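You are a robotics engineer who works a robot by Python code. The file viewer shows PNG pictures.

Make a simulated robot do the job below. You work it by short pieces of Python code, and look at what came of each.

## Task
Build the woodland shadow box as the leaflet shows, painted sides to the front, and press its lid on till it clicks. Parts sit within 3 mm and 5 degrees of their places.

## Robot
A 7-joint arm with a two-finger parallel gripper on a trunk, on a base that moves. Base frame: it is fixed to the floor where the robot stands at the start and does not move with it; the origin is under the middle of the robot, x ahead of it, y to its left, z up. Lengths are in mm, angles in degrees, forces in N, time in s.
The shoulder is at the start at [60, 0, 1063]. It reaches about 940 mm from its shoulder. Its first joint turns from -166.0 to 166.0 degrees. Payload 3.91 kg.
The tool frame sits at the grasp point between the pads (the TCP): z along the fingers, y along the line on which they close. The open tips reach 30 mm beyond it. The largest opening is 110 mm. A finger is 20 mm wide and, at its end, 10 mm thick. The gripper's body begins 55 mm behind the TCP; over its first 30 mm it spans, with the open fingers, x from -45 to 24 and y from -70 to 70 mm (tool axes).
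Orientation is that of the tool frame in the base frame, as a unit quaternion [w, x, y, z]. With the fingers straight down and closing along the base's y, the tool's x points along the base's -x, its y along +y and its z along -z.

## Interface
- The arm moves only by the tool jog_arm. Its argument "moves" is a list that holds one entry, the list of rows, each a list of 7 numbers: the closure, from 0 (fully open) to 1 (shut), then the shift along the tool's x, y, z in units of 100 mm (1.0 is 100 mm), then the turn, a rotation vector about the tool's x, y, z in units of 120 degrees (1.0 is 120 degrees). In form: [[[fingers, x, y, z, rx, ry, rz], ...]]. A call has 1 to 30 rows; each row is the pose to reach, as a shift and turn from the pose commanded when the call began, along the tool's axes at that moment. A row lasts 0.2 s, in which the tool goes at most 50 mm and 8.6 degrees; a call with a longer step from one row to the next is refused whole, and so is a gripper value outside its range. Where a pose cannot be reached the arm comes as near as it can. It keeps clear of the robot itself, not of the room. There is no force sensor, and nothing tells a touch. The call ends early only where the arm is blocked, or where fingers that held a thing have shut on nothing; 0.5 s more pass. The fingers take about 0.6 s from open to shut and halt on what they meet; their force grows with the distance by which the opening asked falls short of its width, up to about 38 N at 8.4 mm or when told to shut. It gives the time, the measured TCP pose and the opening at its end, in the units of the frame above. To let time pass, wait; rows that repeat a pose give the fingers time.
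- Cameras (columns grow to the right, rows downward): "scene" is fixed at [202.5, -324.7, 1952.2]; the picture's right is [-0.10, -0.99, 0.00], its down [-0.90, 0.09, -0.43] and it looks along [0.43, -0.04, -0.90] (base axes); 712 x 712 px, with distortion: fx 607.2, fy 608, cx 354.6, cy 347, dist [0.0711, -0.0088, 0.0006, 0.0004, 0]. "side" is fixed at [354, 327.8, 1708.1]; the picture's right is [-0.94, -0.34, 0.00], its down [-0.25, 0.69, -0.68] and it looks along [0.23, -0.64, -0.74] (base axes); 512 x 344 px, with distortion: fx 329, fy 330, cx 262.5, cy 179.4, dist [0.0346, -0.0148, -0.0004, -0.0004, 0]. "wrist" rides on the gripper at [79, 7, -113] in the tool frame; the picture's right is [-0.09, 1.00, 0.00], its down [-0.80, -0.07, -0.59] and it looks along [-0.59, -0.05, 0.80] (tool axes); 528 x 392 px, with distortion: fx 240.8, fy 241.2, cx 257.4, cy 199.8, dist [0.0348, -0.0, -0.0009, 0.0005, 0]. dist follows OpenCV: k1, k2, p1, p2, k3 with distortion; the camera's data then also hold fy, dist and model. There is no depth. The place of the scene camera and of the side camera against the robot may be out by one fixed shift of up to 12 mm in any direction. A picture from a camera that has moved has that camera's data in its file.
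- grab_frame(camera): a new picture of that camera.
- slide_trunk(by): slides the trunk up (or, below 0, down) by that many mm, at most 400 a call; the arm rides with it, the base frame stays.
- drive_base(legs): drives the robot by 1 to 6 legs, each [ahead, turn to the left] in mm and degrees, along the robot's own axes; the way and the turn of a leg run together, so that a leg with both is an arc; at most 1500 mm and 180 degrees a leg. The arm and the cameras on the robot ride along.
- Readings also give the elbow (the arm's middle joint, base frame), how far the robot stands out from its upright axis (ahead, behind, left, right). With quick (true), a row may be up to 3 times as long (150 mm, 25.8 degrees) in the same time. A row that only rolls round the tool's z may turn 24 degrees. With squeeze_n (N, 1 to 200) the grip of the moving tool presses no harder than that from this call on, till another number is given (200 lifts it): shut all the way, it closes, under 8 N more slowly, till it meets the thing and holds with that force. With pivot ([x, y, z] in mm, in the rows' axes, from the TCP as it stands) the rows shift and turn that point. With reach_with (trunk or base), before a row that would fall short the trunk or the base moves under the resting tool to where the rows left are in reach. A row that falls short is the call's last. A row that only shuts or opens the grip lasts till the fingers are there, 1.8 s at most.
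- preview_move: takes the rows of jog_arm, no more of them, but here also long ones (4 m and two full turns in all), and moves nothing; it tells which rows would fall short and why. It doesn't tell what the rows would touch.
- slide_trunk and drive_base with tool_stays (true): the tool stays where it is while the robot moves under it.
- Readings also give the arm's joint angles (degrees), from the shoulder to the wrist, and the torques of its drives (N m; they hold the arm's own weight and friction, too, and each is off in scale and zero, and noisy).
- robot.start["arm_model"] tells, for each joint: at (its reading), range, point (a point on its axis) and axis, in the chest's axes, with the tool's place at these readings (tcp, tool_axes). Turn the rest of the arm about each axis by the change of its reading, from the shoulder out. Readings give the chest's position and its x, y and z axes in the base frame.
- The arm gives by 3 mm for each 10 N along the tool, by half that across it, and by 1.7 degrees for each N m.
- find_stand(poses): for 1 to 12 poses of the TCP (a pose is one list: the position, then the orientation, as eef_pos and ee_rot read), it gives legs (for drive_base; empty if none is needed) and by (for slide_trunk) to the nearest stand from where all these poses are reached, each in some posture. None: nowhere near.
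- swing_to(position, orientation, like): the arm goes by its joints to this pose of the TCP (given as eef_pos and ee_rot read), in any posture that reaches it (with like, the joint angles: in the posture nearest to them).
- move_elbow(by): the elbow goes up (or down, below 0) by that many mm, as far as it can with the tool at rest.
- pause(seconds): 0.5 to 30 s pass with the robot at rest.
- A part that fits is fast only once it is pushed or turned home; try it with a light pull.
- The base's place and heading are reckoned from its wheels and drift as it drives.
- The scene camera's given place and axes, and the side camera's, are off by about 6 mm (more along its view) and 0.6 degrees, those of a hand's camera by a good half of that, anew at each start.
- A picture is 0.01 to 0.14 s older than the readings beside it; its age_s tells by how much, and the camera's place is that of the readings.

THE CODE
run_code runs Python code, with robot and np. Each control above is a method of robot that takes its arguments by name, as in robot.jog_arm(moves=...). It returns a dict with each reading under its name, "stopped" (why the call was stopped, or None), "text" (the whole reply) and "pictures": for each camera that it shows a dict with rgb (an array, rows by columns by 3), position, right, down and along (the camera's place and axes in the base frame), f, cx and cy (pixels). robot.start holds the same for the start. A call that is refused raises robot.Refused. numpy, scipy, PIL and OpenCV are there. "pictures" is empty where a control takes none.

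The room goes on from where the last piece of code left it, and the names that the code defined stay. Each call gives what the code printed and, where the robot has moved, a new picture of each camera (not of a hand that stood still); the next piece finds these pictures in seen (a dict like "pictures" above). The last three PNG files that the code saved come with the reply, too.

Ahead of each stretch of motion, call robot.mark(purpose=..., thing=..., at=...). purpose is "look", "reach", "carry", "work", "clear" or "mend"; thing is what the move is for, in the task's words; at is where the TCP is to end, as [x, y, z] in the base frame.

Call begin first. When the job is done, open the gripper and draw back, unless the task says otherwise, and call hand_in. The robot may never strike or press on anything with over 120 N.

Request:
begin()

```text
The code runs in /workdir/runs/start0.
t: 0.0
eef_pos: [249.4, -328.0, 1136.5]
ee_rot: [0.0, 0.0, 1.0, 0.0]
finger_gap: 109.8
joint angles: [-39.6, -21.9, -83.0, 112.3, -23.0, 71.8, -35.3]
joint torques: [-0.59, 5.71, 2.61, -8.19, 0.12, 0.05, -0.05]
elbow: [-21.9, -116.0, 1415.4]
trunk travel left (down, up): [-508.0, 102.0]
robot x, y, heading: [0.2, 2.3, 0.3]
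stands out: [304.0, 250.0, 258.0, 398.0]
chest position: [-0.1, -0.7, 1063.2]
chest axes: [[1.0, 0.0, 0.0], [0.0, 1.0, 0.0], [0.0, 0.0, 1.0]]
at 0 s; pictures: scene, wrist, side
```

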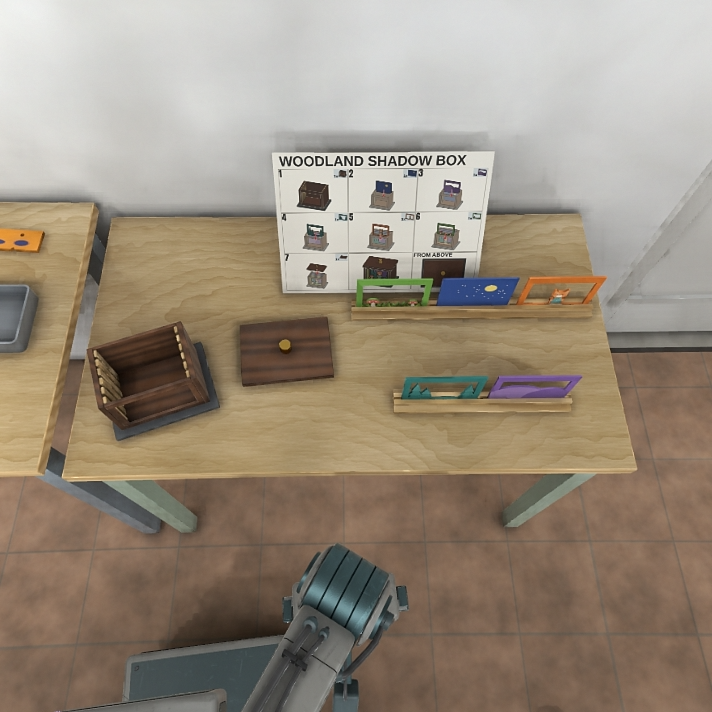

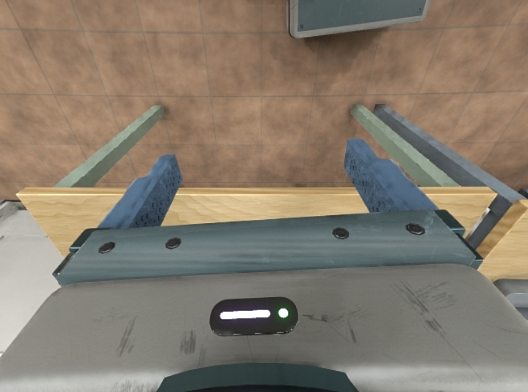

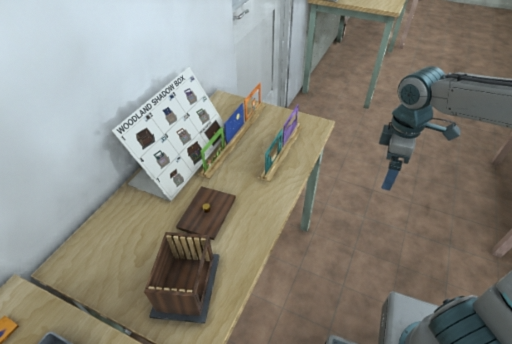

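```python
from PIL import Image
import cv2
S=robot.start
print(S.keys())
print(S['arm_model'])
for k,p in S['pictures'].items():
    print(k,{a:b for a,b in p.items() if a!='rgb'})
def crop(rgb,box,s,name):
    im=Image.fromarray(np.asarray(rgb).astype(np.uint8)).crop(box)
    im=im.resize((int(im.width*s),int(im.height*s)),Image.BICUBIC); im.save(name)
sc=S['pictures']['scene']['rgb']
crop(sc,(265,145,505,305),5,'a.png')
crop(sc,(340,260,620,420),4.5,'b.png')
crop(sc,(75,305,345,445),4.5,'c.png')
```

```text
dict_keys(['stopped', 'text', 't', 'eef_pos', 'ee_rot', 'finger_gap', 'joint angles', 'joint torques', 'elbow', 'trunk travel left (down, up)', 'robot x, y, heading', 'stands out', 'chest position', 'chest axes', 'pictures', 'arm_model'])
{'at': [-39.58, -21.9, -82.99, 112.31, -22.97, 71.8, -35.29], 'range': [[-164.0, 164.0], [-84.0, 118.0], [-147.0, 147.0], [2.0, 147.0], [-164.0, 164.0], [-115.0, 115.0], [-172.0, 172.0]], 'point': [[60.0, 0.0, -159.9], [60.0, 0.0, 0.1], [27.2, -27.0, 105.8], [-22.0, -116.4, 354.4], [65.1, -196.4, 352.7], [249.5, -327.5, 278.9], [249.6, -327.6, 208.9]], 'axis': [[0.0, 0.0, -1.0], [-0.6372, 0.7707, 0.0], [-0.2875, -0.2376, 0.9279], [0.6321, 0.6808, 0.3702], [0.7749, -0.5508, -0.3102], [0.5791, 0.8153, -0.001], [0.0013, -0.0021, -1.0]], 'slides': [False, False, False, False, False, False, False], 'tcp': [249.7, -327.9, 73.9], 'tool_axes': [[-1.0, 0.0017, -0.0013], [0.0017, 1.0, -0.0021], [0.0013, -0.0021, -1.0]]}
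scene {'position': array([ 202.5, -324.7, 1952.2]), 'right': array([-0.1036, -0.9946,  0.    ]), 'down': array([-0.8966,  0.0934, -0.433 ]), 'along': array([ 0.4306, -0.0449, -0.9014]), 'f': 607.2, 'cx': 354.6, 'cy': 347.0, 'fy': 608.0, 'dist': array([ 0.0711, -0.0088,  0.0006,  0.0004,  0.    ]), 'model': 'radial', 'age_s': 0.054}
wrist {'position': array([ 170.7, -321.5, 1249.9]), 'right': array([ 0.0891,  0.9961, -0.002 ]), 'down': array([ 0.8002, -0.0703,  0.5956]), 'along': array([ 0.593 , -0.0546, -0.8033]), 'f': 240.8, 'cx': 257.4, 'cy': 199.8, 'fy': 241.2, 'dist': array([ 0.0348, -0.    , -0.0009,  0.0005,  0.    ]), 'model': 'radial', 'age_s': 0.028}
side {'position': array([ 354. ,  327.8, 1708.1]), 'right': array([-0.9388, -0.3445,  0.    ]), 'down': array([-0.2538,  0.6915, -0.6764]), 'along': array([ 0.233 , -0.635 , -0.7365]), 'f': 329.0, 'cx': 262.5, 'cy': 179.4, 'fy': 330.0, 'dist': array([ 0.0346, -0.0148, -0.0004, -0.0004,  0.    ]), 'model': 'radial', 'age_s': 0.023}
at 0 s; pictures: a.png, b.png, c.png
```

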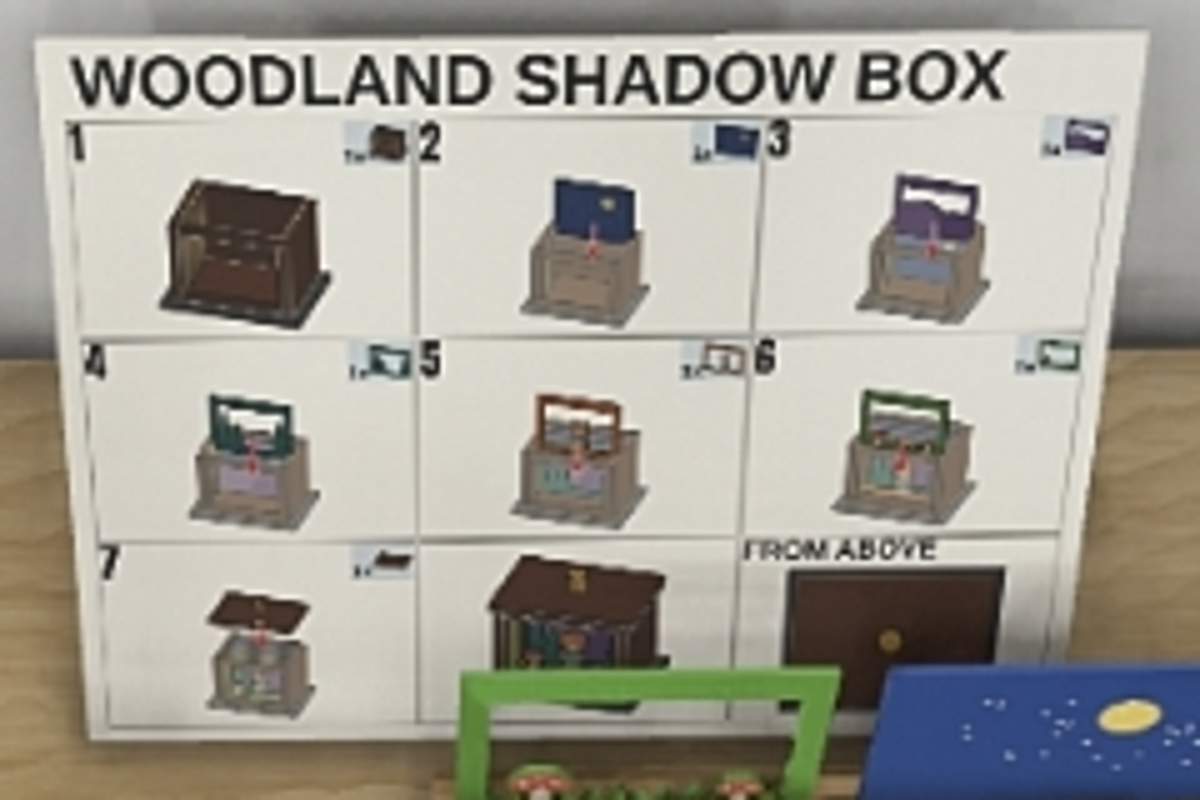

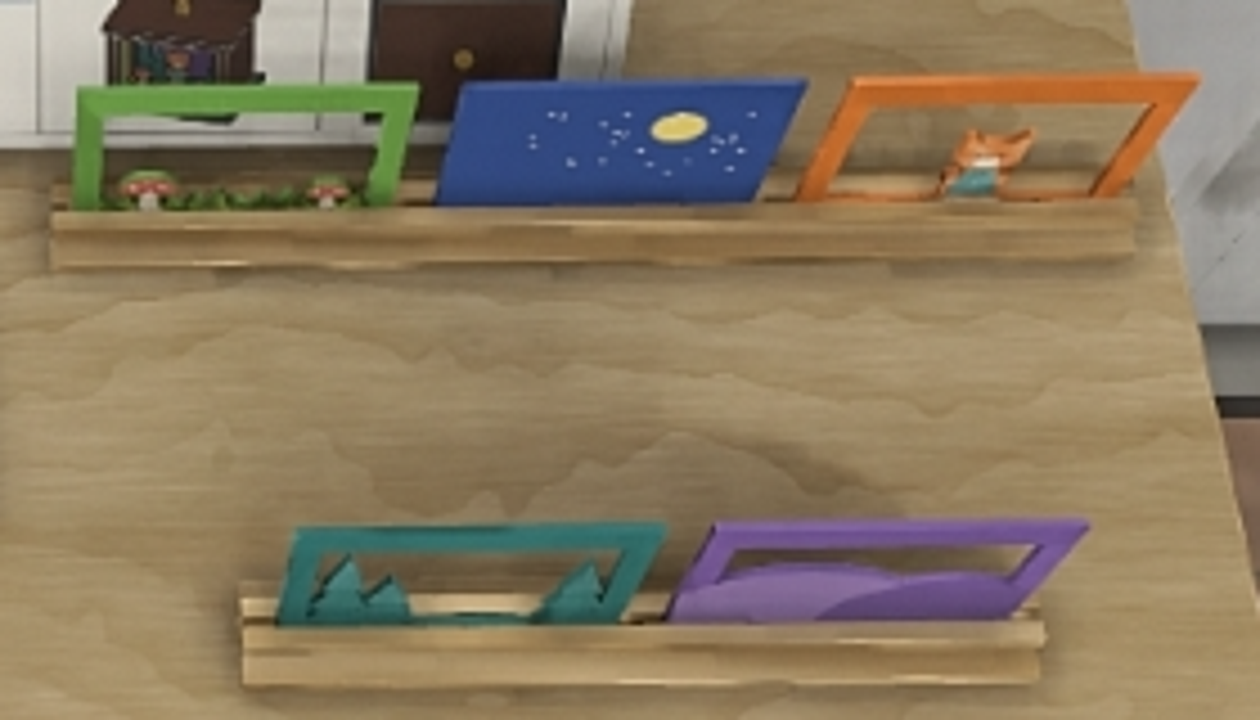

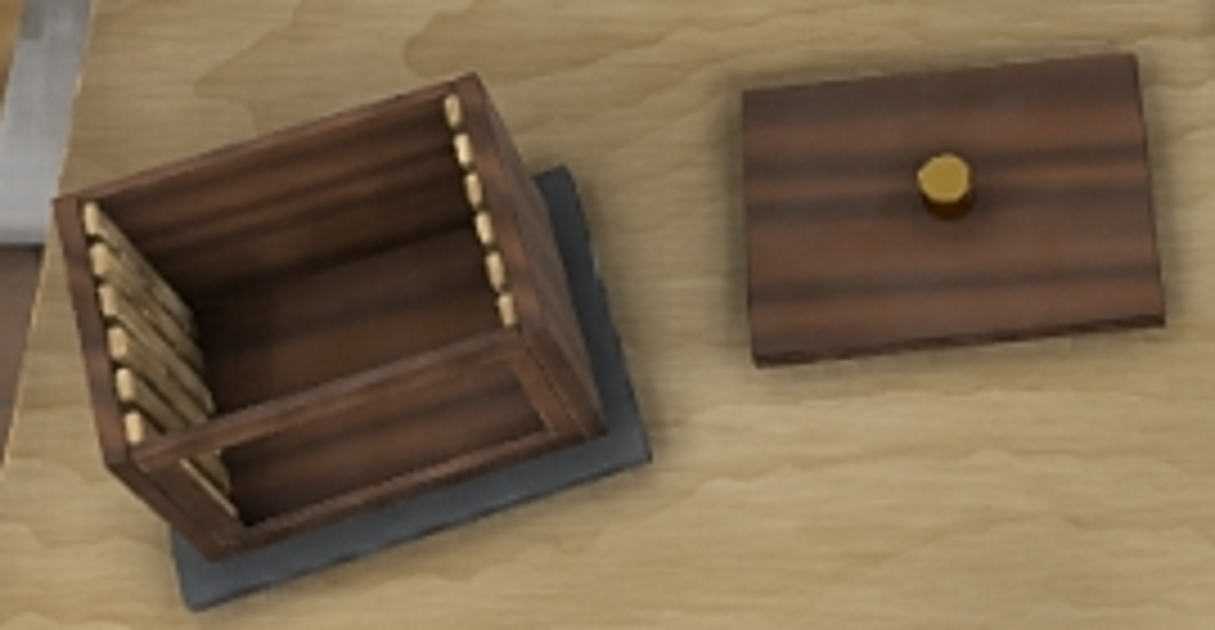

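```python
def avg(cam,n=8):
    L=[]
    for i in range(n):
        r=robot.grab_frame(camera=cam); p=r['pictures'][cam]; L.append(p['rgb'].astype(float))
    p=dict(p); p['rgb']=np.mean(L,0); p['sd']=np.std(L,0).mean()
    return p
SC=avg('scene'); SD=avg('side')
print(SC['sd'],SD['sd'])
def crop(rgb,box,s,name,gamma=1.0):
    a=np.asarray(rgb).astype(np.float32)[box[1]:box[3],box[0]:box[2]]
    a=cv2.resize(a,None,fx=s,fy=s,interpolation=cv2.INTER_CUBIC)
    a=255*(np.clip(a,0,255)/255)**gamma
    Image.fromarray(a.astype(np.uint8)).save(name)
crop(SD['rgb'],(130,175,260,330),7,'a.png',0.8)
crop(SD['rgb'],(185,70,315,195),8,'b.png',0.8)
crop(SC['rgb'],(275,165,495,295),6,'c.png',1)
```

```text
0.7029287061375793 0.6905617343661592
at 0 s; pictures: a.png, b.png, c.png
```

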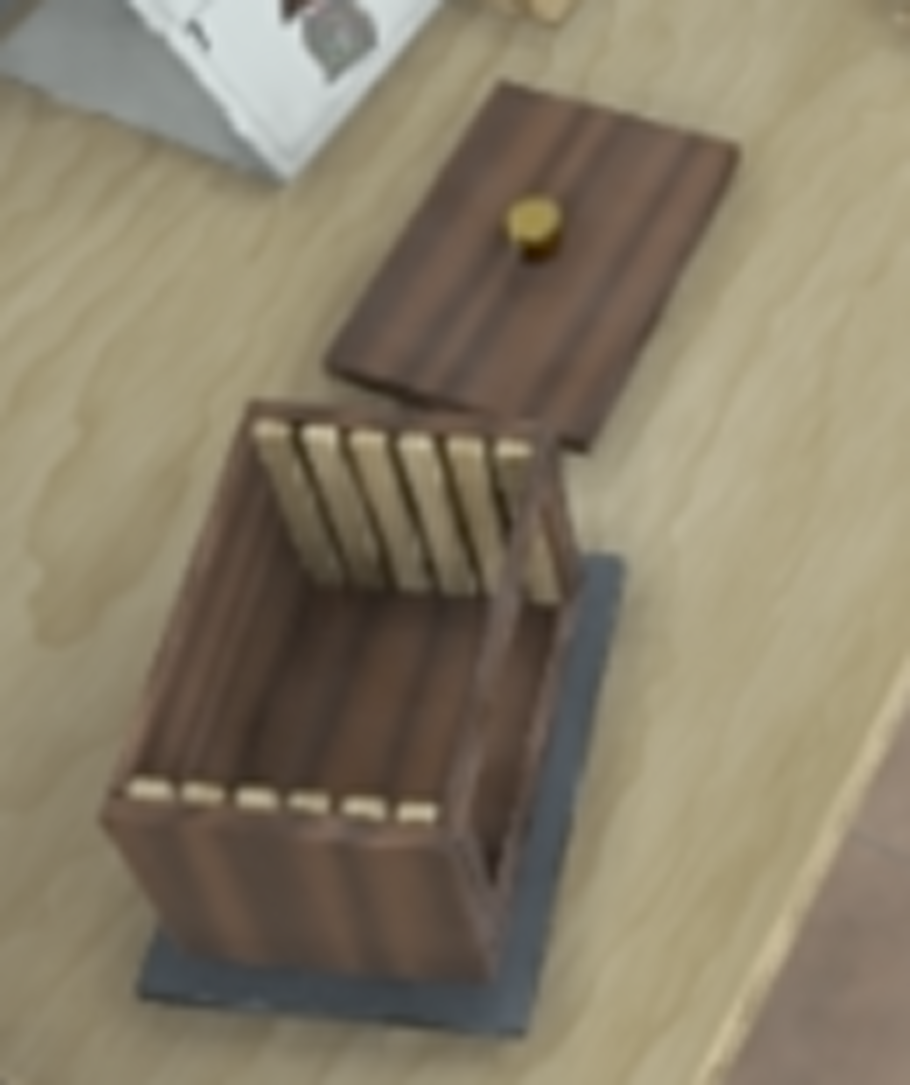

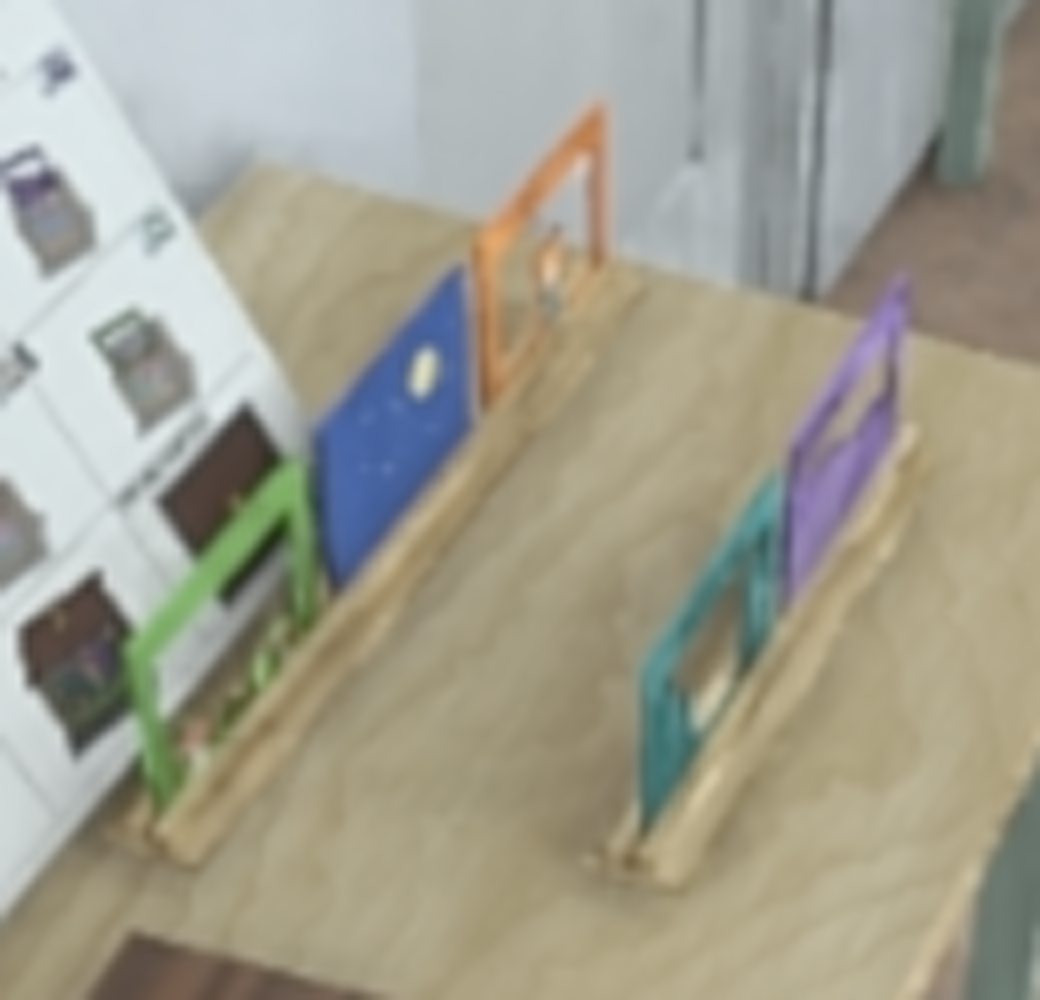

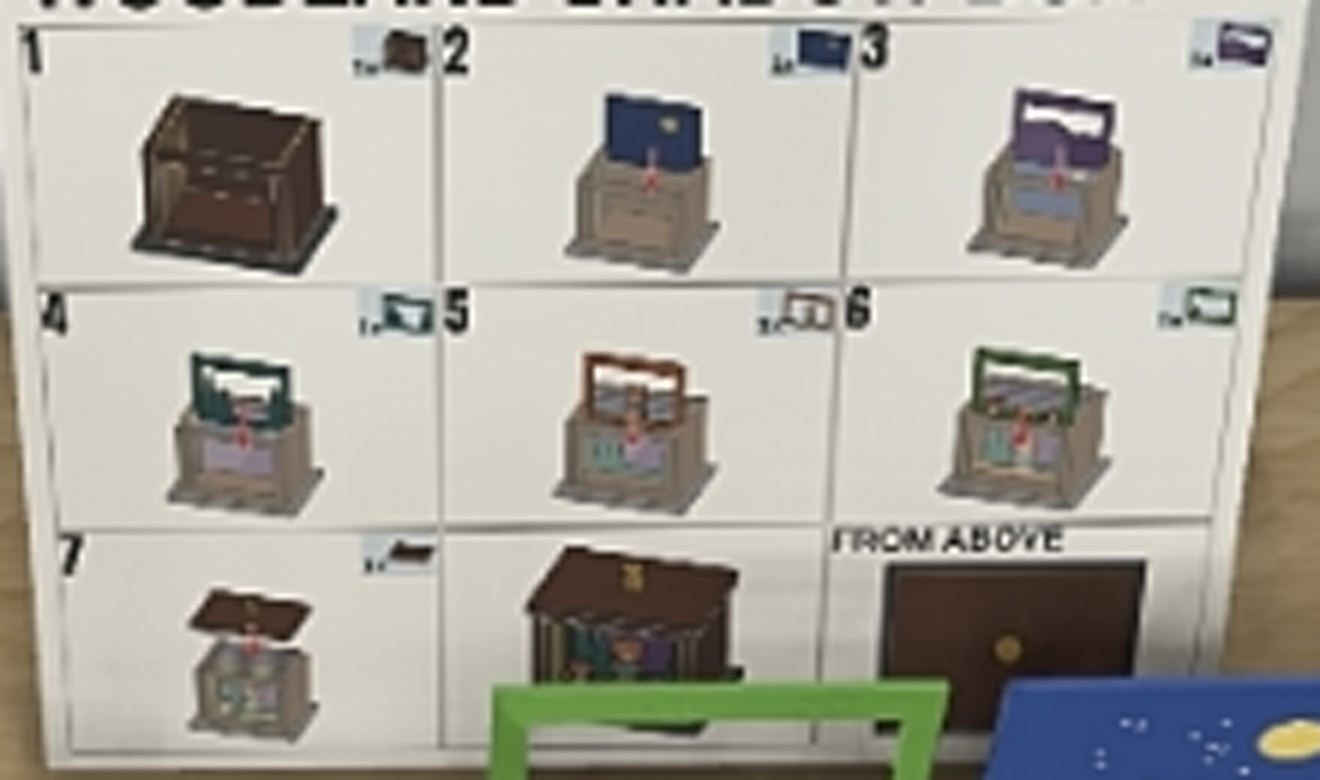

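```python
from scipy.spatial.transform import Rotation as Rot
from scipy.optimize import least_squares
np.set_printoptions(precision=2,suppress=True,linewidth=160)
def camR(p):
    R=np.array([p['right'],p['down'],p['along']],float)
    U,_,Vt=np.linalg.svd(R); return U@Vt
def Kof(p): return np.array([[p['f'],0,p['cx']],[0,p['fy'],p['cy']],[0,0,1.]])
def proj(p,X):
    X=np.atleast_2d(np.array(X,float)); Y=(X-p['position'])@camR(p).T
    x=Y[:,0]/Y[:,2]; y=Y[:,1]/Y[:,2]; k1,k2,p1,p2,k3=p['dist']; r2=x*x+y*y
    d=1+k1*r2+k2*r2**2+k3*r2**3
    xd=x*d+2*p1*x*y+p2*(r2+2*x*x); yd=y*d+p1*(r2+2*y*y)+2*p2*x*y
    return np.c_[p['f']*xd+p['cx'],p['fy']*yd+p['cy']]
def ray(p,uv):
    n=cv2.undistortPointsIter(np.array(uv,float).reshape(1,1,2),Kof(p),np.array(p['dist'],float),None,None,(3,50,1e-9)).ravel()
    d=camR(p).T@np.array([n[0],n[1],1]); return d/np.linalg.norm(d)
def onz(p,uv,z):
    d=ray(p,uv); return p['position']+d*(z-p['position'][2])/d[2]
def tri(obs):
    A=np.zeros((3,3));b=np.zeros(3)
    for p,uv in obs:
        d=ray(p,uv);M=np.eye(3)-np.outer(d,d);A+=M;b+=M@p['position']
    X=np.linalg.solve(A,b)
    return X,[ (proj(p,X)[0]-uv).round(1) for p,uv in obs]
def cp(o,s,X,Y): return np.array([o[0]+(X+.5)/s-.5,o[1]+(Y+.5)/s-.5])
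c1=lambda X,Y:cp((75,305),4.5,X,Y); c2=lambda X,Y:cp((130,175),7,X,Y)
b1=lambda X,Y:cp((340,260),4.5,X,Y); b2=lambda X,Y:cp((185,70),8,X,Y)
P={'boxBL':(c1(54,200),c2(103,818)),'boxBR':(c1(475,72),c2(250,400)),'boxFL':(c1(108,468),c2(465,845)),'boxFR':(c1(540,330),c2(557,428)),
'baseFL':(c1(192,607),c2(527,1030)),'baseFR':(c1(651,457),c2(624,560)),
'lidBL':(c1(742,91),c2(326,362)),'lidBR':(c1(1137,54),c2(503,80)),'lidFL':(c1(754,358),c2(588,443)),'lidFR':(c1(1165,316),c2(741,147)),'knob':(c1(945,177),c2(534,220)),
'gL':(b1(78,89),b2(130,652)),'gR':(b1(419,86),b2(299,455)),'bL':(b1(464,83),b2(318,432)),'bR':(b1(808,80),b2(462,262)),
'oL':(b1(853,78),b2(478,240)),'oR':(b1(1200,74),b2(603,100)),'tL':(b1(297,528),b2(645,668)),'tR':(b1(667,524),b2(780,470)),'pL':(b1(714,524),b2(792,445)),'pR':(b1(1090,521),b2(907,275))}
for k,(a,b) in P.items(): print(k,*tri([(SC,a),(SD,b)]))
print('table corner',tri([(SC,np.array([636,468.])),(SD,np.array([334.5,121.5]))]))
```

```text
boxBL [731.23 108.26 948.05] [array([-0.1, -1.4]), array([0.9, 0.5])]
boxBR [775.57 -55.74 944.34] [array([-0.2, -1.6]), array([0.9, 0.6])]
boxFL [611.02  76.28 952.06] [array([ 0., -1.]), array([0.6, 0.4])]
boxFR [655.87 -84.08 946.02] [array([-0.1, -2. ]), array([1.1, 0.7])]
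baseFL [598.44  88.13 823.31] [array([ 0.1, -1.8]), array([1.1, 0.7])]
baseFR [ 648.37 -102.53  818.96] [array([-0. , -2.5]), array([1.4, 0.9])]
lidBL [ 821.18 -146.34  823.47] [array([-0.1, -1.4]), array([0.8, 0.5])]
lidBR [ 825.45 -330.94  819.44] [array([-0.2, -2. ]), array([1. , 0.6])]
lidFL [ 688.32 -148.68  822.21] [array([-0.1, -2.1]), array([1.1, 0.7])]
lidFR [ 692.37 -332.43  818.39] [array([-0.1, -2.7]), array([1.3, 0.8])]
knob [ 758.26 -239.36  843.51] [array([-0.1, -2. ]), array([1. , 0.7])]
gL [ 844.85 -395.86  926.11] [array([-0.2, -2.2]), array([1.1, 0.7])]
gR [ 832.53 -545.66  925.2 ] [array([-0.2, -2.8]), array([1.2, 0.9])]
bL [ 832.25 -565.79  924.25] [array([-0.2, -2.7]), array([1.2, 0.8])]
bR [ 818.77 -715.69  925.29] [array([-0.3, -3.5]), array([1.4, 1. ])]
oL [ 817.53 -735.07  926.2 ] [array([-0.3, -3.6]), array([1.4, 1. ])]
oR [ 804.74 -885.38  923.86] [array([-0.2, -3.7]), array([1.4, 1. ])]
tL [ 628.83 -462.88  926.69] [array([-0.2, -3.3]), array([1.5, 0.9])]
tR [ 615.56 -612.63  926.01] [array([-0.2, -3.3]), array([1.4, 0.9])]
pL [ 614.76 -631.63  926.14] [array([-0.2, -3.9]), array([1.6, 1. ])]
pR [ 601.13 -781.65  926.53] [array([-0.3, -4.1]), array([1.6, 1. ])]
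table corner (array([ 452.62, -885.01,  803.6 ]), [array([-0.4, -4. ]), array([1.5, 0.8])])
at 0 s; pictures: none, as the robot has not moved
```

```python
print('table edge',onz(SC,(64,476),803),onz(SC,(350,473),803),onz(SC,(636,468),803))
print('legs',onz(SC,(190,530),0),onz(SC,(510,526),0),onz(SC,(153,531),0))
print('leaflet',tri([(SC,np.array([283,292.5])),(SD,c2(286,182))]),tri([(SC,np.array([272,152.5])),(SD,np.array([113,129.]))]),tri([(SC,np.array([494.5,151])),(SD,np.array([190,67.5]))]))
W0=S['pictures']['wrist']
def Rdown(yawx):  # tool x heading (deg) in base frame, fingers down
    a=np.radians(yawx); x=np.array([np.cos(a),np.sin(a),0]); z=np.array([0,0,-1.]); return np.c_[x,np.cross(z,x),z]
def quat(R): q=Rot.from_matrix(R).as_quat(); return [float(q[3]),float(q[0]),float(q[1]),float(q[2])]
def Rq(q): return Rot.from_quat([q[1],q[2],q[3],q[0]]).as_matrix()
for off in (90,-90):
    poses=[]
    for xy,yaw in (((811,-810),-5),((839,-471),-5),((608,-707),-5),((622,-538),-5),((730,21),15),((657,1),15)):
        for z in (940,1110): poses.append([*xy,z]+quat(Rdown(yaw+off)))
    r=robot.find_stand(poses=poses); print(off,r)
crop(SC['rgb'],(40,520,440,712),3,'a.png',0.8)
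crop(SD['rgb'],(312,50,512,344),4,'b.png',0.8)
```

```text
table edge [541.65 187.84 803.  ] [ 488.1  -345.65  803.  ] [ 445.18 -883.59  803.  ]
legs [565.68 148.22   0.  ] [ 474.93 -836.62    0.  ] [575.7  260.28   0.  ]
leaflet (array([ 899.73, -239.95,  810.76]), [array([-0.2, -2. ]), array([1.1, 0.7])]) (array([1045.12, -255.52, 1073.54]), [array([-0.3, -1.6]), array([0.8, 0.6])]) (array([1015.88, -677.04, 1061.43]), [array([-0.2, -1.8]), array([0.7, 0.6])])
90 {'stopped': None, 'text': 'legs: [[0.0, -51.3], [480.2, 0.0], [0.0, 51.3]]\nby: 100.0', 'legs': [[0.0, -51.3], [480.2, 0.0], [0.0, 51.3]], 'by': 100.0, 'pictures': {}}
-90 {'stopped': None, 'text': 'legs: [[0.0, -51.3], [480.2, 0.0], [0.0, 51.3]]\nby: 100.0', 'legs': [[0.0, -51.3], [480.2, 0.0], [0.0, 51.3]], 'by': 100.0, 'pictures': {}}
at 0 s; pictures: scene, wrist, side, a.png, b.png
```

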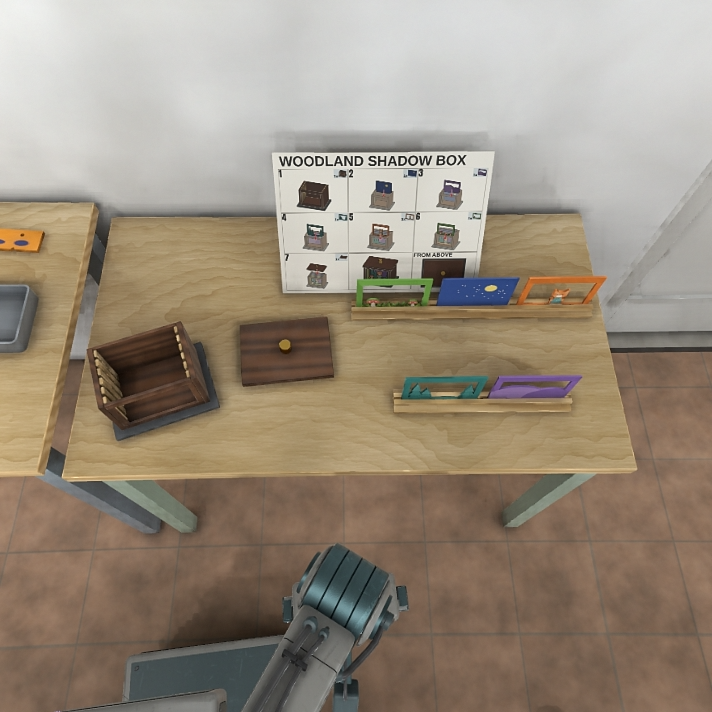

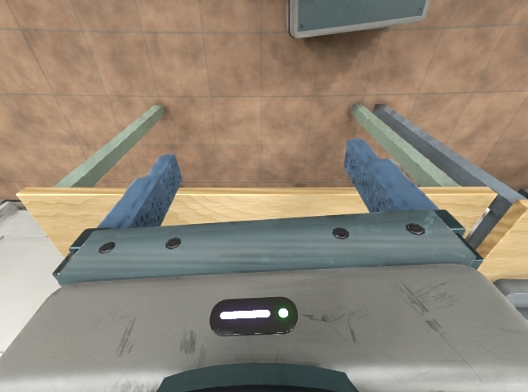

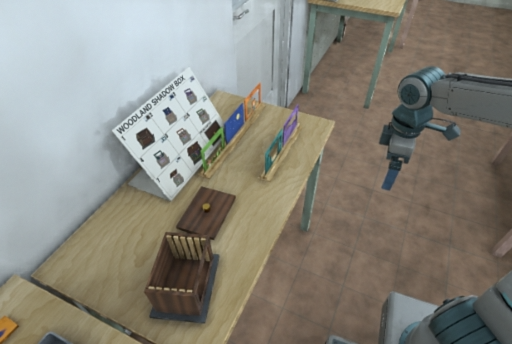

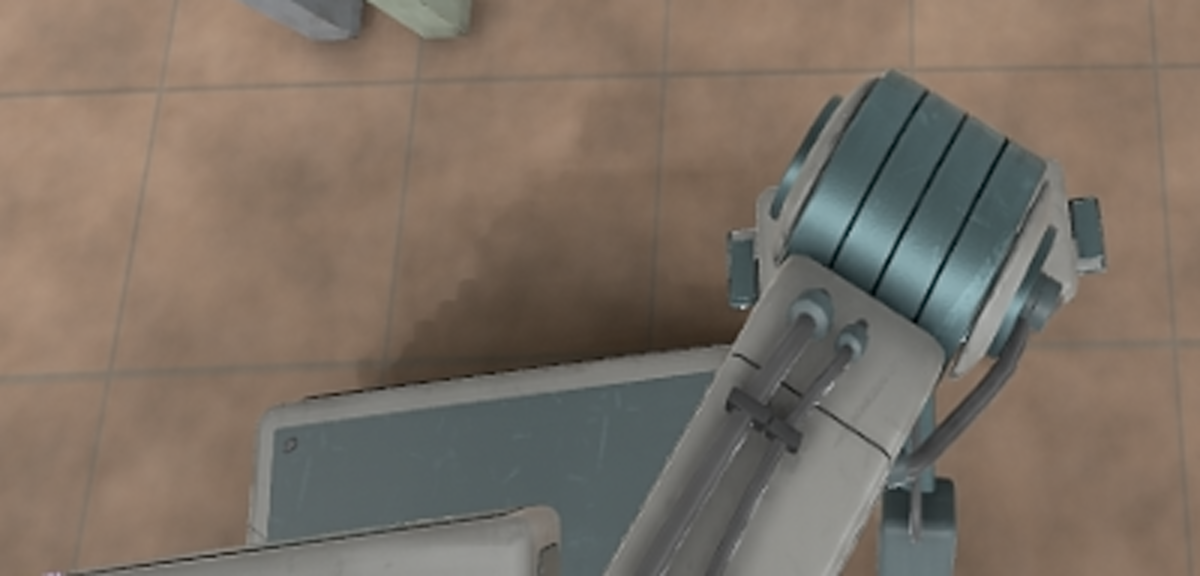

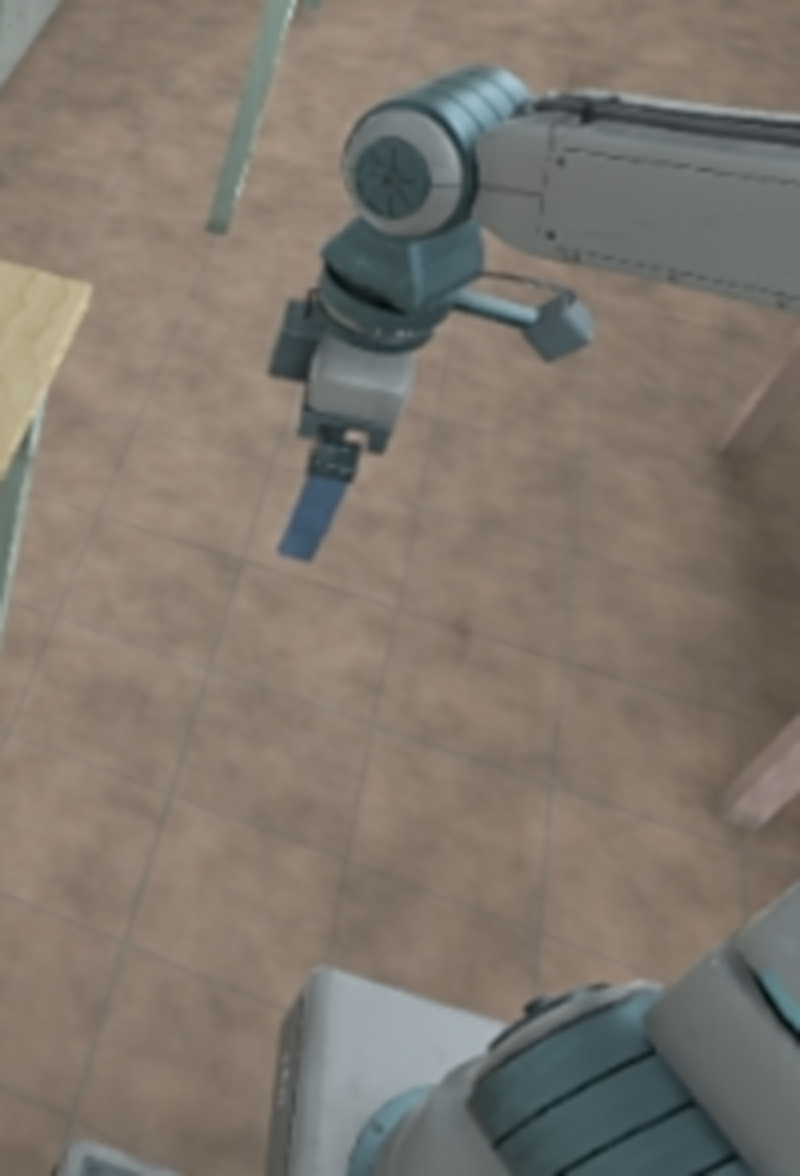

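```python
print('trunk corner',tri([(SC,np.array([225,690.])),(SD,np.array([392,292.]))]))
print('base corner',tri([(SC,np.array([126,656.])),(W0,np.array([424,21.]))]))
AM=S['arm_model']
def fk(q,full=False):
    T=np.eye(4); pts=[]
    for i in range(7):
        a=np.array(AM['axis'][i]);a=a/np.linalg.norm(a);p=np.array(AM['point'][i])
        pts.append(T[:3,:3]@p+T[:3,3])
        R=Rot.from_rotvec(a*np.radians(q[i]-AM['at'][i])).as_matrix()
        Ti=np.eye(4);Ti[:3,:3]=R;Ti[:3,3]=p-R@p;T=T@Ti
    pos=T[:3,:3]@np.array(AM['tcp'])+T[:3,3]; R=T[:3,:3]@np.array(AM['tool_axes']).T
    return (pos,R,pts) if full else (pos,R)
for e in (2,10,20,30,40,50,60,90,120,147):
    q=list(AM['at']);q[3]=e; pts=fk(q,1)[2]; print(e,np.linalg.norm(pts[5]-pts[1]).round())
lo,hi=np.array(AM['range']).T
def ik(pos,R,q0,base,h,zc):
    Rb=Rot.from_euler('z',h,degrees=True).as_matrix(); p=Rb.T@(np.array(pos)-[*base,zc]); Rl=Rb.T@R
    def f(q):
        a,b=fk(q); return np.r_[a-p,200*Rot.from_matrix(b@Rl.T).as_rotvec(),0.02*(q-q0)]
    s=least_squares(f,np.clip(q0,lo+1e-3,hi-1e-3),bounds=(lo,hi)); return s.x,np.linalg.norm(s.fun[:6])
for base,h in (((250,-420),-59),):
  for off in (90,-90):
    q=np.array(AM['at']); print(base,h,off)
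    for xy,yaw,z in (((825,-641),-5,1010),((825,-641),-5,940),((730,21),15,1105),((730,21),15,950),((608,-707),-5,940),((622,-538),-5,940),((811,-810),-5,1030),((811,-810),-5,940),((839,-471),-5,940),((758,-239),0,850)):
        q,e=ik([*xy,z],Rdown(yaw+off),q,base,h,1063); print(xy,z,q.round(),round(e,1))
```

```text
trunk corner (array([ 165.73, -125.7 ,  889.41]), [array([ 0.4, -1.5]), array([0.8, 0.4])])
base corner (array([242.06, 264.35, 158.85]), [array([-0. ,  0.1]), array([-0. ,  0.1])])
2 731.0
10 734.0
20 732.0
30 725.0
40 712.0
50 694.0
60 670.0
90 570.0
120 431.0
147 281.0
(250, -420) -59 90
(825, -641) 1010 [-71.  43. -47.  85.  33.  67.  55.] 0.0
(825, -641) 940 [-70.  47. -44.  89.  36.  59.  52.] 0.0
(730, 21) 1105 [-120.   54.  -41.   41.   33.   93.  111.] 0.0
(730, 21) 950 [-124.   59.  -40.   59.   35.   72.  105.] 0.0
(608, -707) 940 [-65.  29. -50. 124.  34.  42.  28.] 0.0
(622, -538) 940 [-95.  22. -53. 134.  31.  37.  54.] 0.0
(811, -810) 1030 [-49.  50. -45.  67.  34.  76.  43.] 0.0
(811, -810) 940 [-49.  55. -43.  72.  37.  66.  40.] 0.0
(839, -471) 940 [-88.  46. -44.  91.  37.  58.  68.] 0.0
(758, -239) 850 [-112.   51.  -38.   99.   42.   45.   84.] 0.0
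(250, -420) -59 -90
(825, -641) 1010 [ -51.   35.  -14.   85.    9.   61. -109.] 0.0
(825, -641) 940 [ -50.   40.  -13.   89.   11.   52. -110.] 0.0
(730, 21) 1105 [-110.   50.   -8.   41.    6.   89.  -60.] 0.0
(730, 21) 950 [-110.   54.   -8.   59.    7.   67.  -61.] 0.0
(608, -707) 940 [ -44.   22.  -24.  124.   14.   37. -134.] 0.0
(622, -538) 940 [ -66.   15.  -20.  134.   10.   32. -106.] 0.0
(811, -810) 1030 [ -36.   44.  -18.   67.   13.   71. -125.] 0.0
(811, -810) 940 [ -36.   49.  -17.   72.   15.   61. -127.] 0.0
(839, -471) 940 [-70.  39. -16.  91.  13.  51. -95.] 0.0
(758, -239) 850 [-95.  44. -13.  99.  15.  38. -76.] 0.0
at 0 s; pictures: none, as the robot has not moved
```

```python
print(onz(SD,(494,163),0),onz(SD,(497,255),0))
W0=avg('wrist',4)
robot.mark(purpose='reach',thing='blue night-sky card',at=[825,-641,1010])
def show(r):
    print({k:v for k,v in r.items() if k in('stopped','t','eef_pos','ee_rot','finger_gap','joint angles','joint torques','elbow','robot x, y, heading','chest position')})
r=robot.drive_base(legs=[[0,-59.4],[449,0]]); print(r['text'])
```

```text
[ -634.25 -1877.42     0.  ] [ -576.67 -1056.46     0.  ]
t: 5.4
eef_pos: [76.1, -763.2, 1136.4]
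ee_rot: [0.001, 0.493, 0.87, 0.0]
finger_gap: 109.8
joint angles: [-39.6, -21.9, -83.0, 112.3, -23.0, 71.8, -35.3]
joint torques: [-0.39, 5.64, 2.76, -7.94, 0.18, 0.0, -0.03]
elbow: [117.7, -421.0, 1417.5]
trunk travel left (down, up): [-508.0, 102.0]
robot x, y, heading: [225.6, -382.6, -59.2]
stands out: [303.0, 250.0, 258.0, 398.0]
chest position: [227.3, -381.2, 1063.6]
chest axes: [[0.5152, -0.8571, 0.0006], [0.8571, 0.5152, 0.0], [-0.0003, 0.0005, 1.0]]
at 5 s; pictures: scene, wrist, side
```

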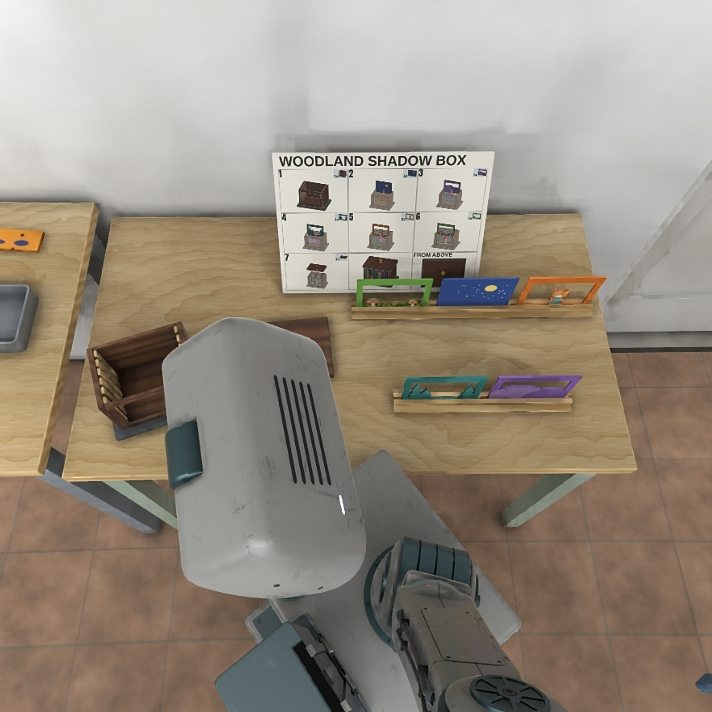

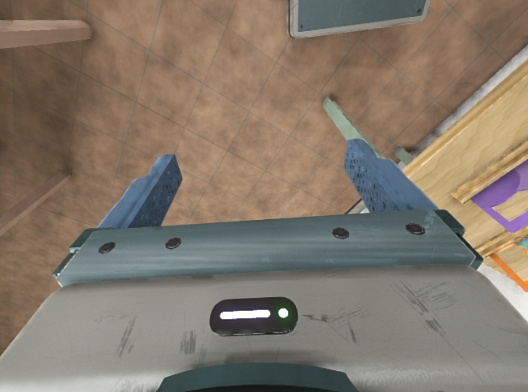

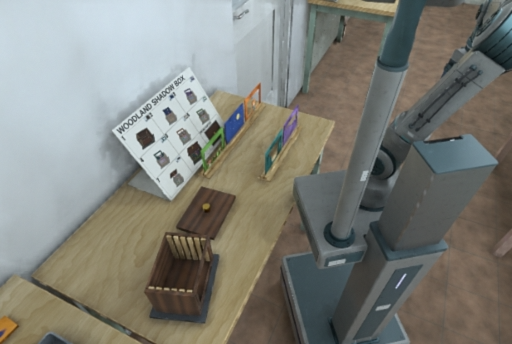

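```python
print('mast',onz(SD,(338,237),889), 'corner',onz(SD,(296,179),889),onz(SC,(384,450),889))
cur={'p':np.array(r['eef_pos']),'R':Rq(r['ee_rot']),'g':0.0}
def row(p,R,g,ref=None):
    ref=ref or cur
    d=ref['R'].T@(np.array(p)-ref['p'])/100; rv=Rot.from_matrix(ref['R'].T@R).as_rotvec(degrees=True)/120
    return [float(g),*map(float,d),*map(float,rv)]
seq=[((450,-800,1100),-105),((825,-641,1010),-95),((825,-641,940),-95),((800,-641,1100),-95),((730,21,1105),-75),((730,21,950),-75),((657,1,1105),-75),((657,1,950),-75),((608,-707,1000),-95),((811,-810,1030),-95)]
print(robot.preview_move(moves=[[row(p,Rdown(y),0) for p,y in seq]])['text'])
print(robot.find_stand(poses=[[*p]+quat(Rdown(y)) for p,y in seq[1:]])['text'])
```

```text
mast [ 328.95 -241.17  889.  ] corner [ 507.35 -419.12  889.  ] [ 501.55 -408.84  889.  ]
every row is in reach
legs: [[0.0, 63.4], [167.7, 0.0], [0.0, -63.4]]
by: 100.0
at 5 s; pictures: scene, wrist, side
```

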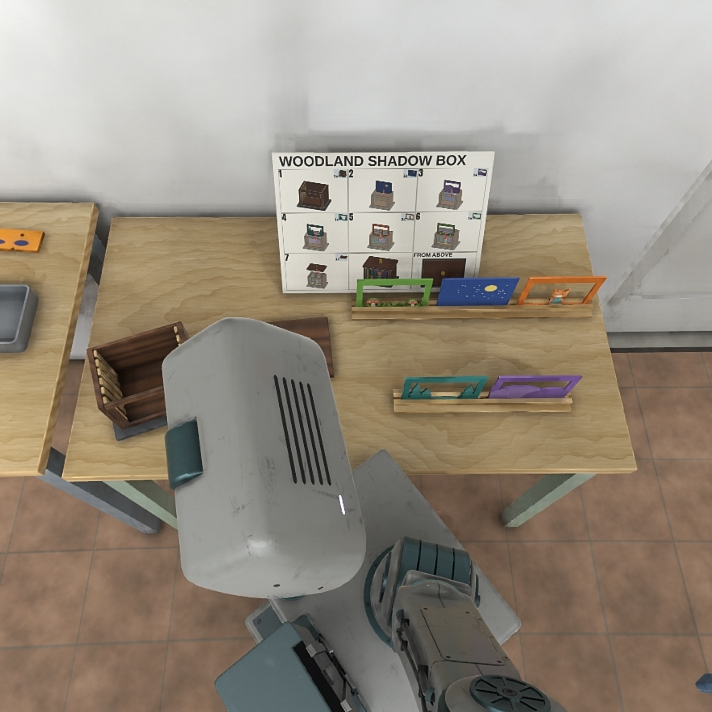

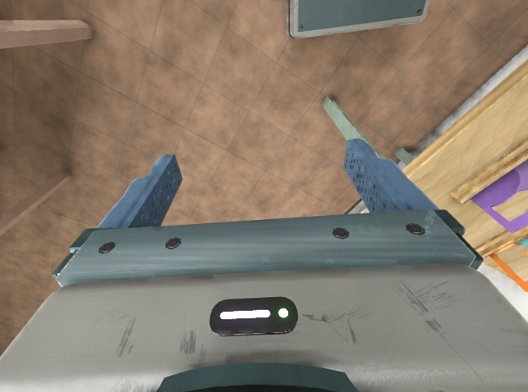

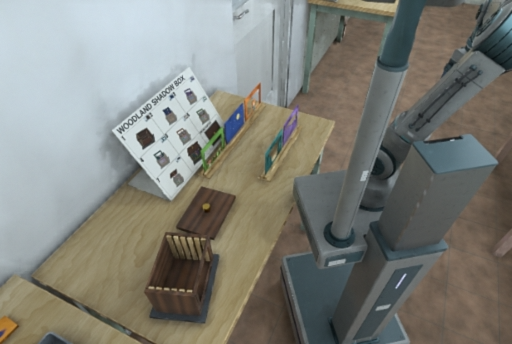

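```python
crop(seen['side']['rgb'],(270,150,420,300),7,'a.png',0.8)
crop(seen['scene']['rgb'],(330,430,540,660),4,'b.png',0.8)
print(tri([(SC,np.array([384,450.])),(SD,np.array([295,179.]))]))
```

```text
(array([ 504.16, -408.79,  897.21]), [array([-0. , -2.7]), array([1.2, 0.7])])
at 5 s; pictures: a.png, b.png
```

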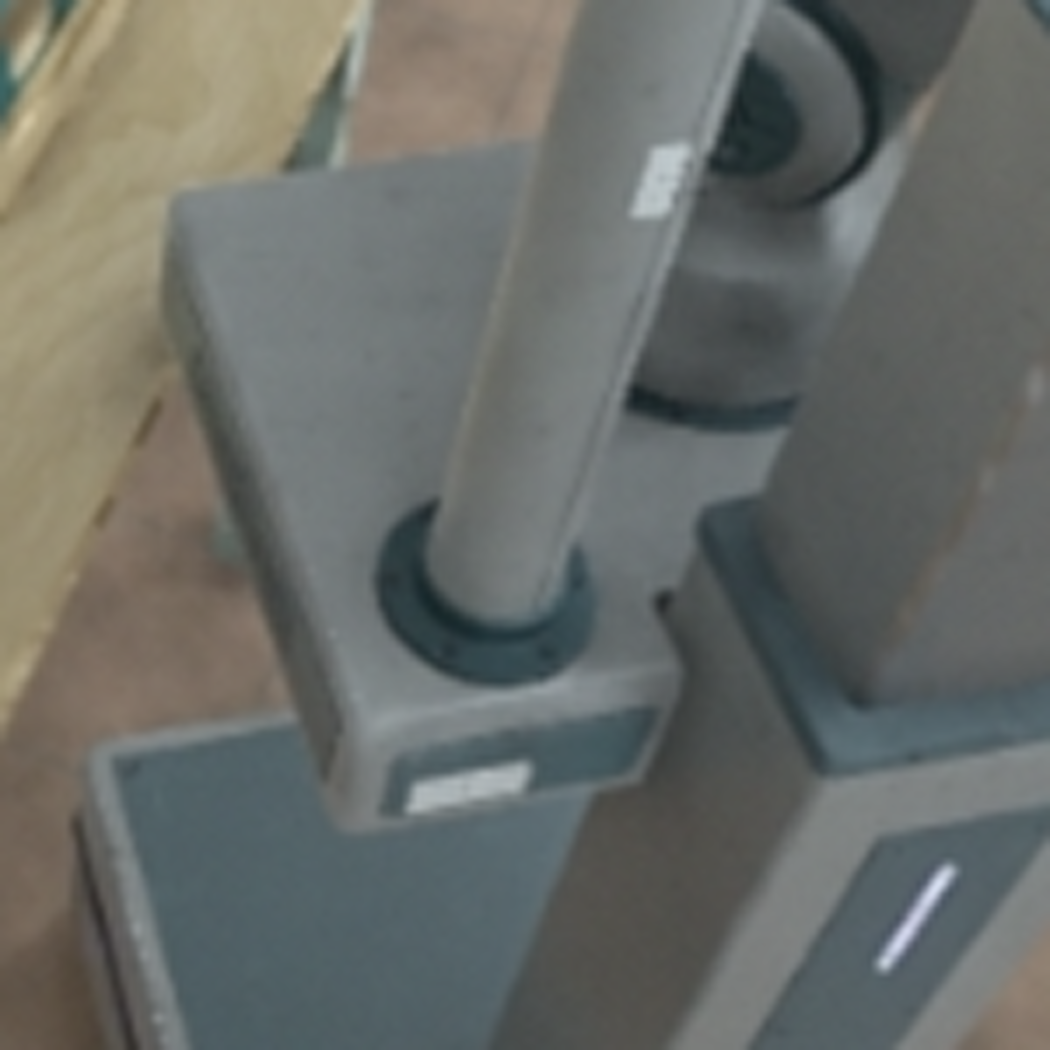

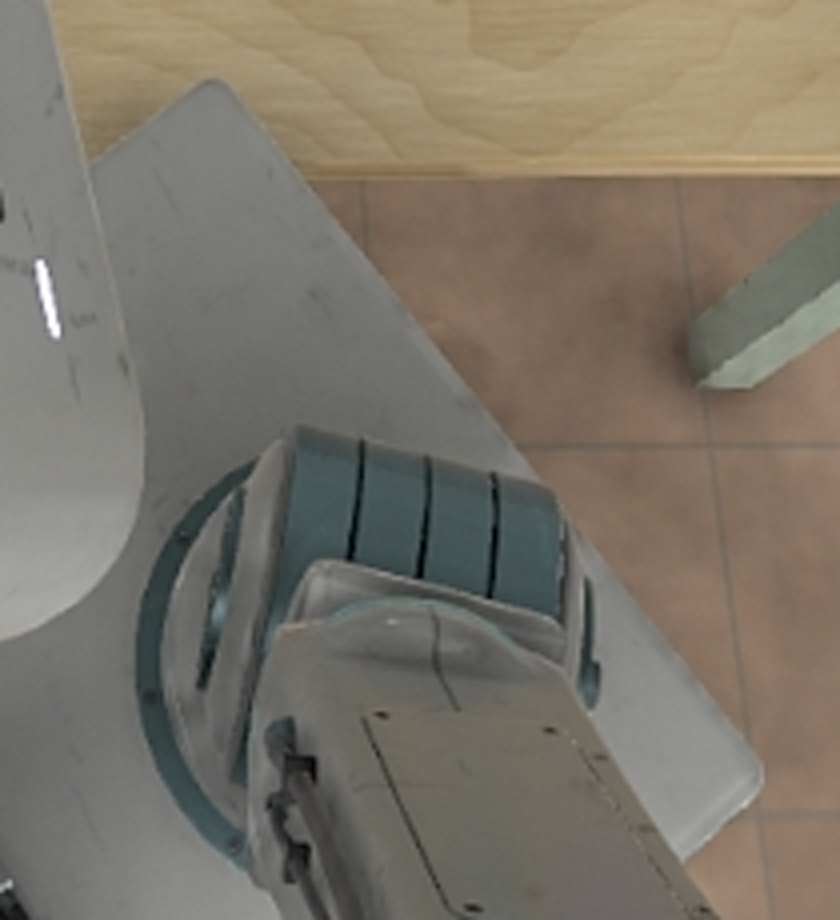

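```python
robot.mark(purpose='reach',thing='blue night-sky card',at=[825,-641,1010])
r=robot.drive_base(legs=[[0,51]]); print(r['text'])
```

```text
t: 8.0
eef_pos: [434.3, -738.3, 1137.4]
ee_rot: [-0.001, 0.064, 0.998, 0.0]
finger_gap: 109.8
joint angles: [-39.7, -21.9, -83.1, 112.3, -23.0, 71.8, -35.3]
joint torques: [-0.31, 5.31, 2.78, -8.32, 0.12, 0.05, -0.04]
elbow: [194.1, -495.0, 1416.8]
trunk travel left (down, up): [-508.0, 102.0]
robot x, y, heading: [230.1, -380.8, -7.2]
stands out: [304.0, 259.0, 258.0, 398.0]
chest position: [227.5, -381.5, 1063.6]
chest axes: [[0.9921, -0.1255, 0.0], [0.1255, 0.9921, 0.0], [0.0, 0.0, 1.0]]
at 8 s; pictures: scene, wrist, side
```

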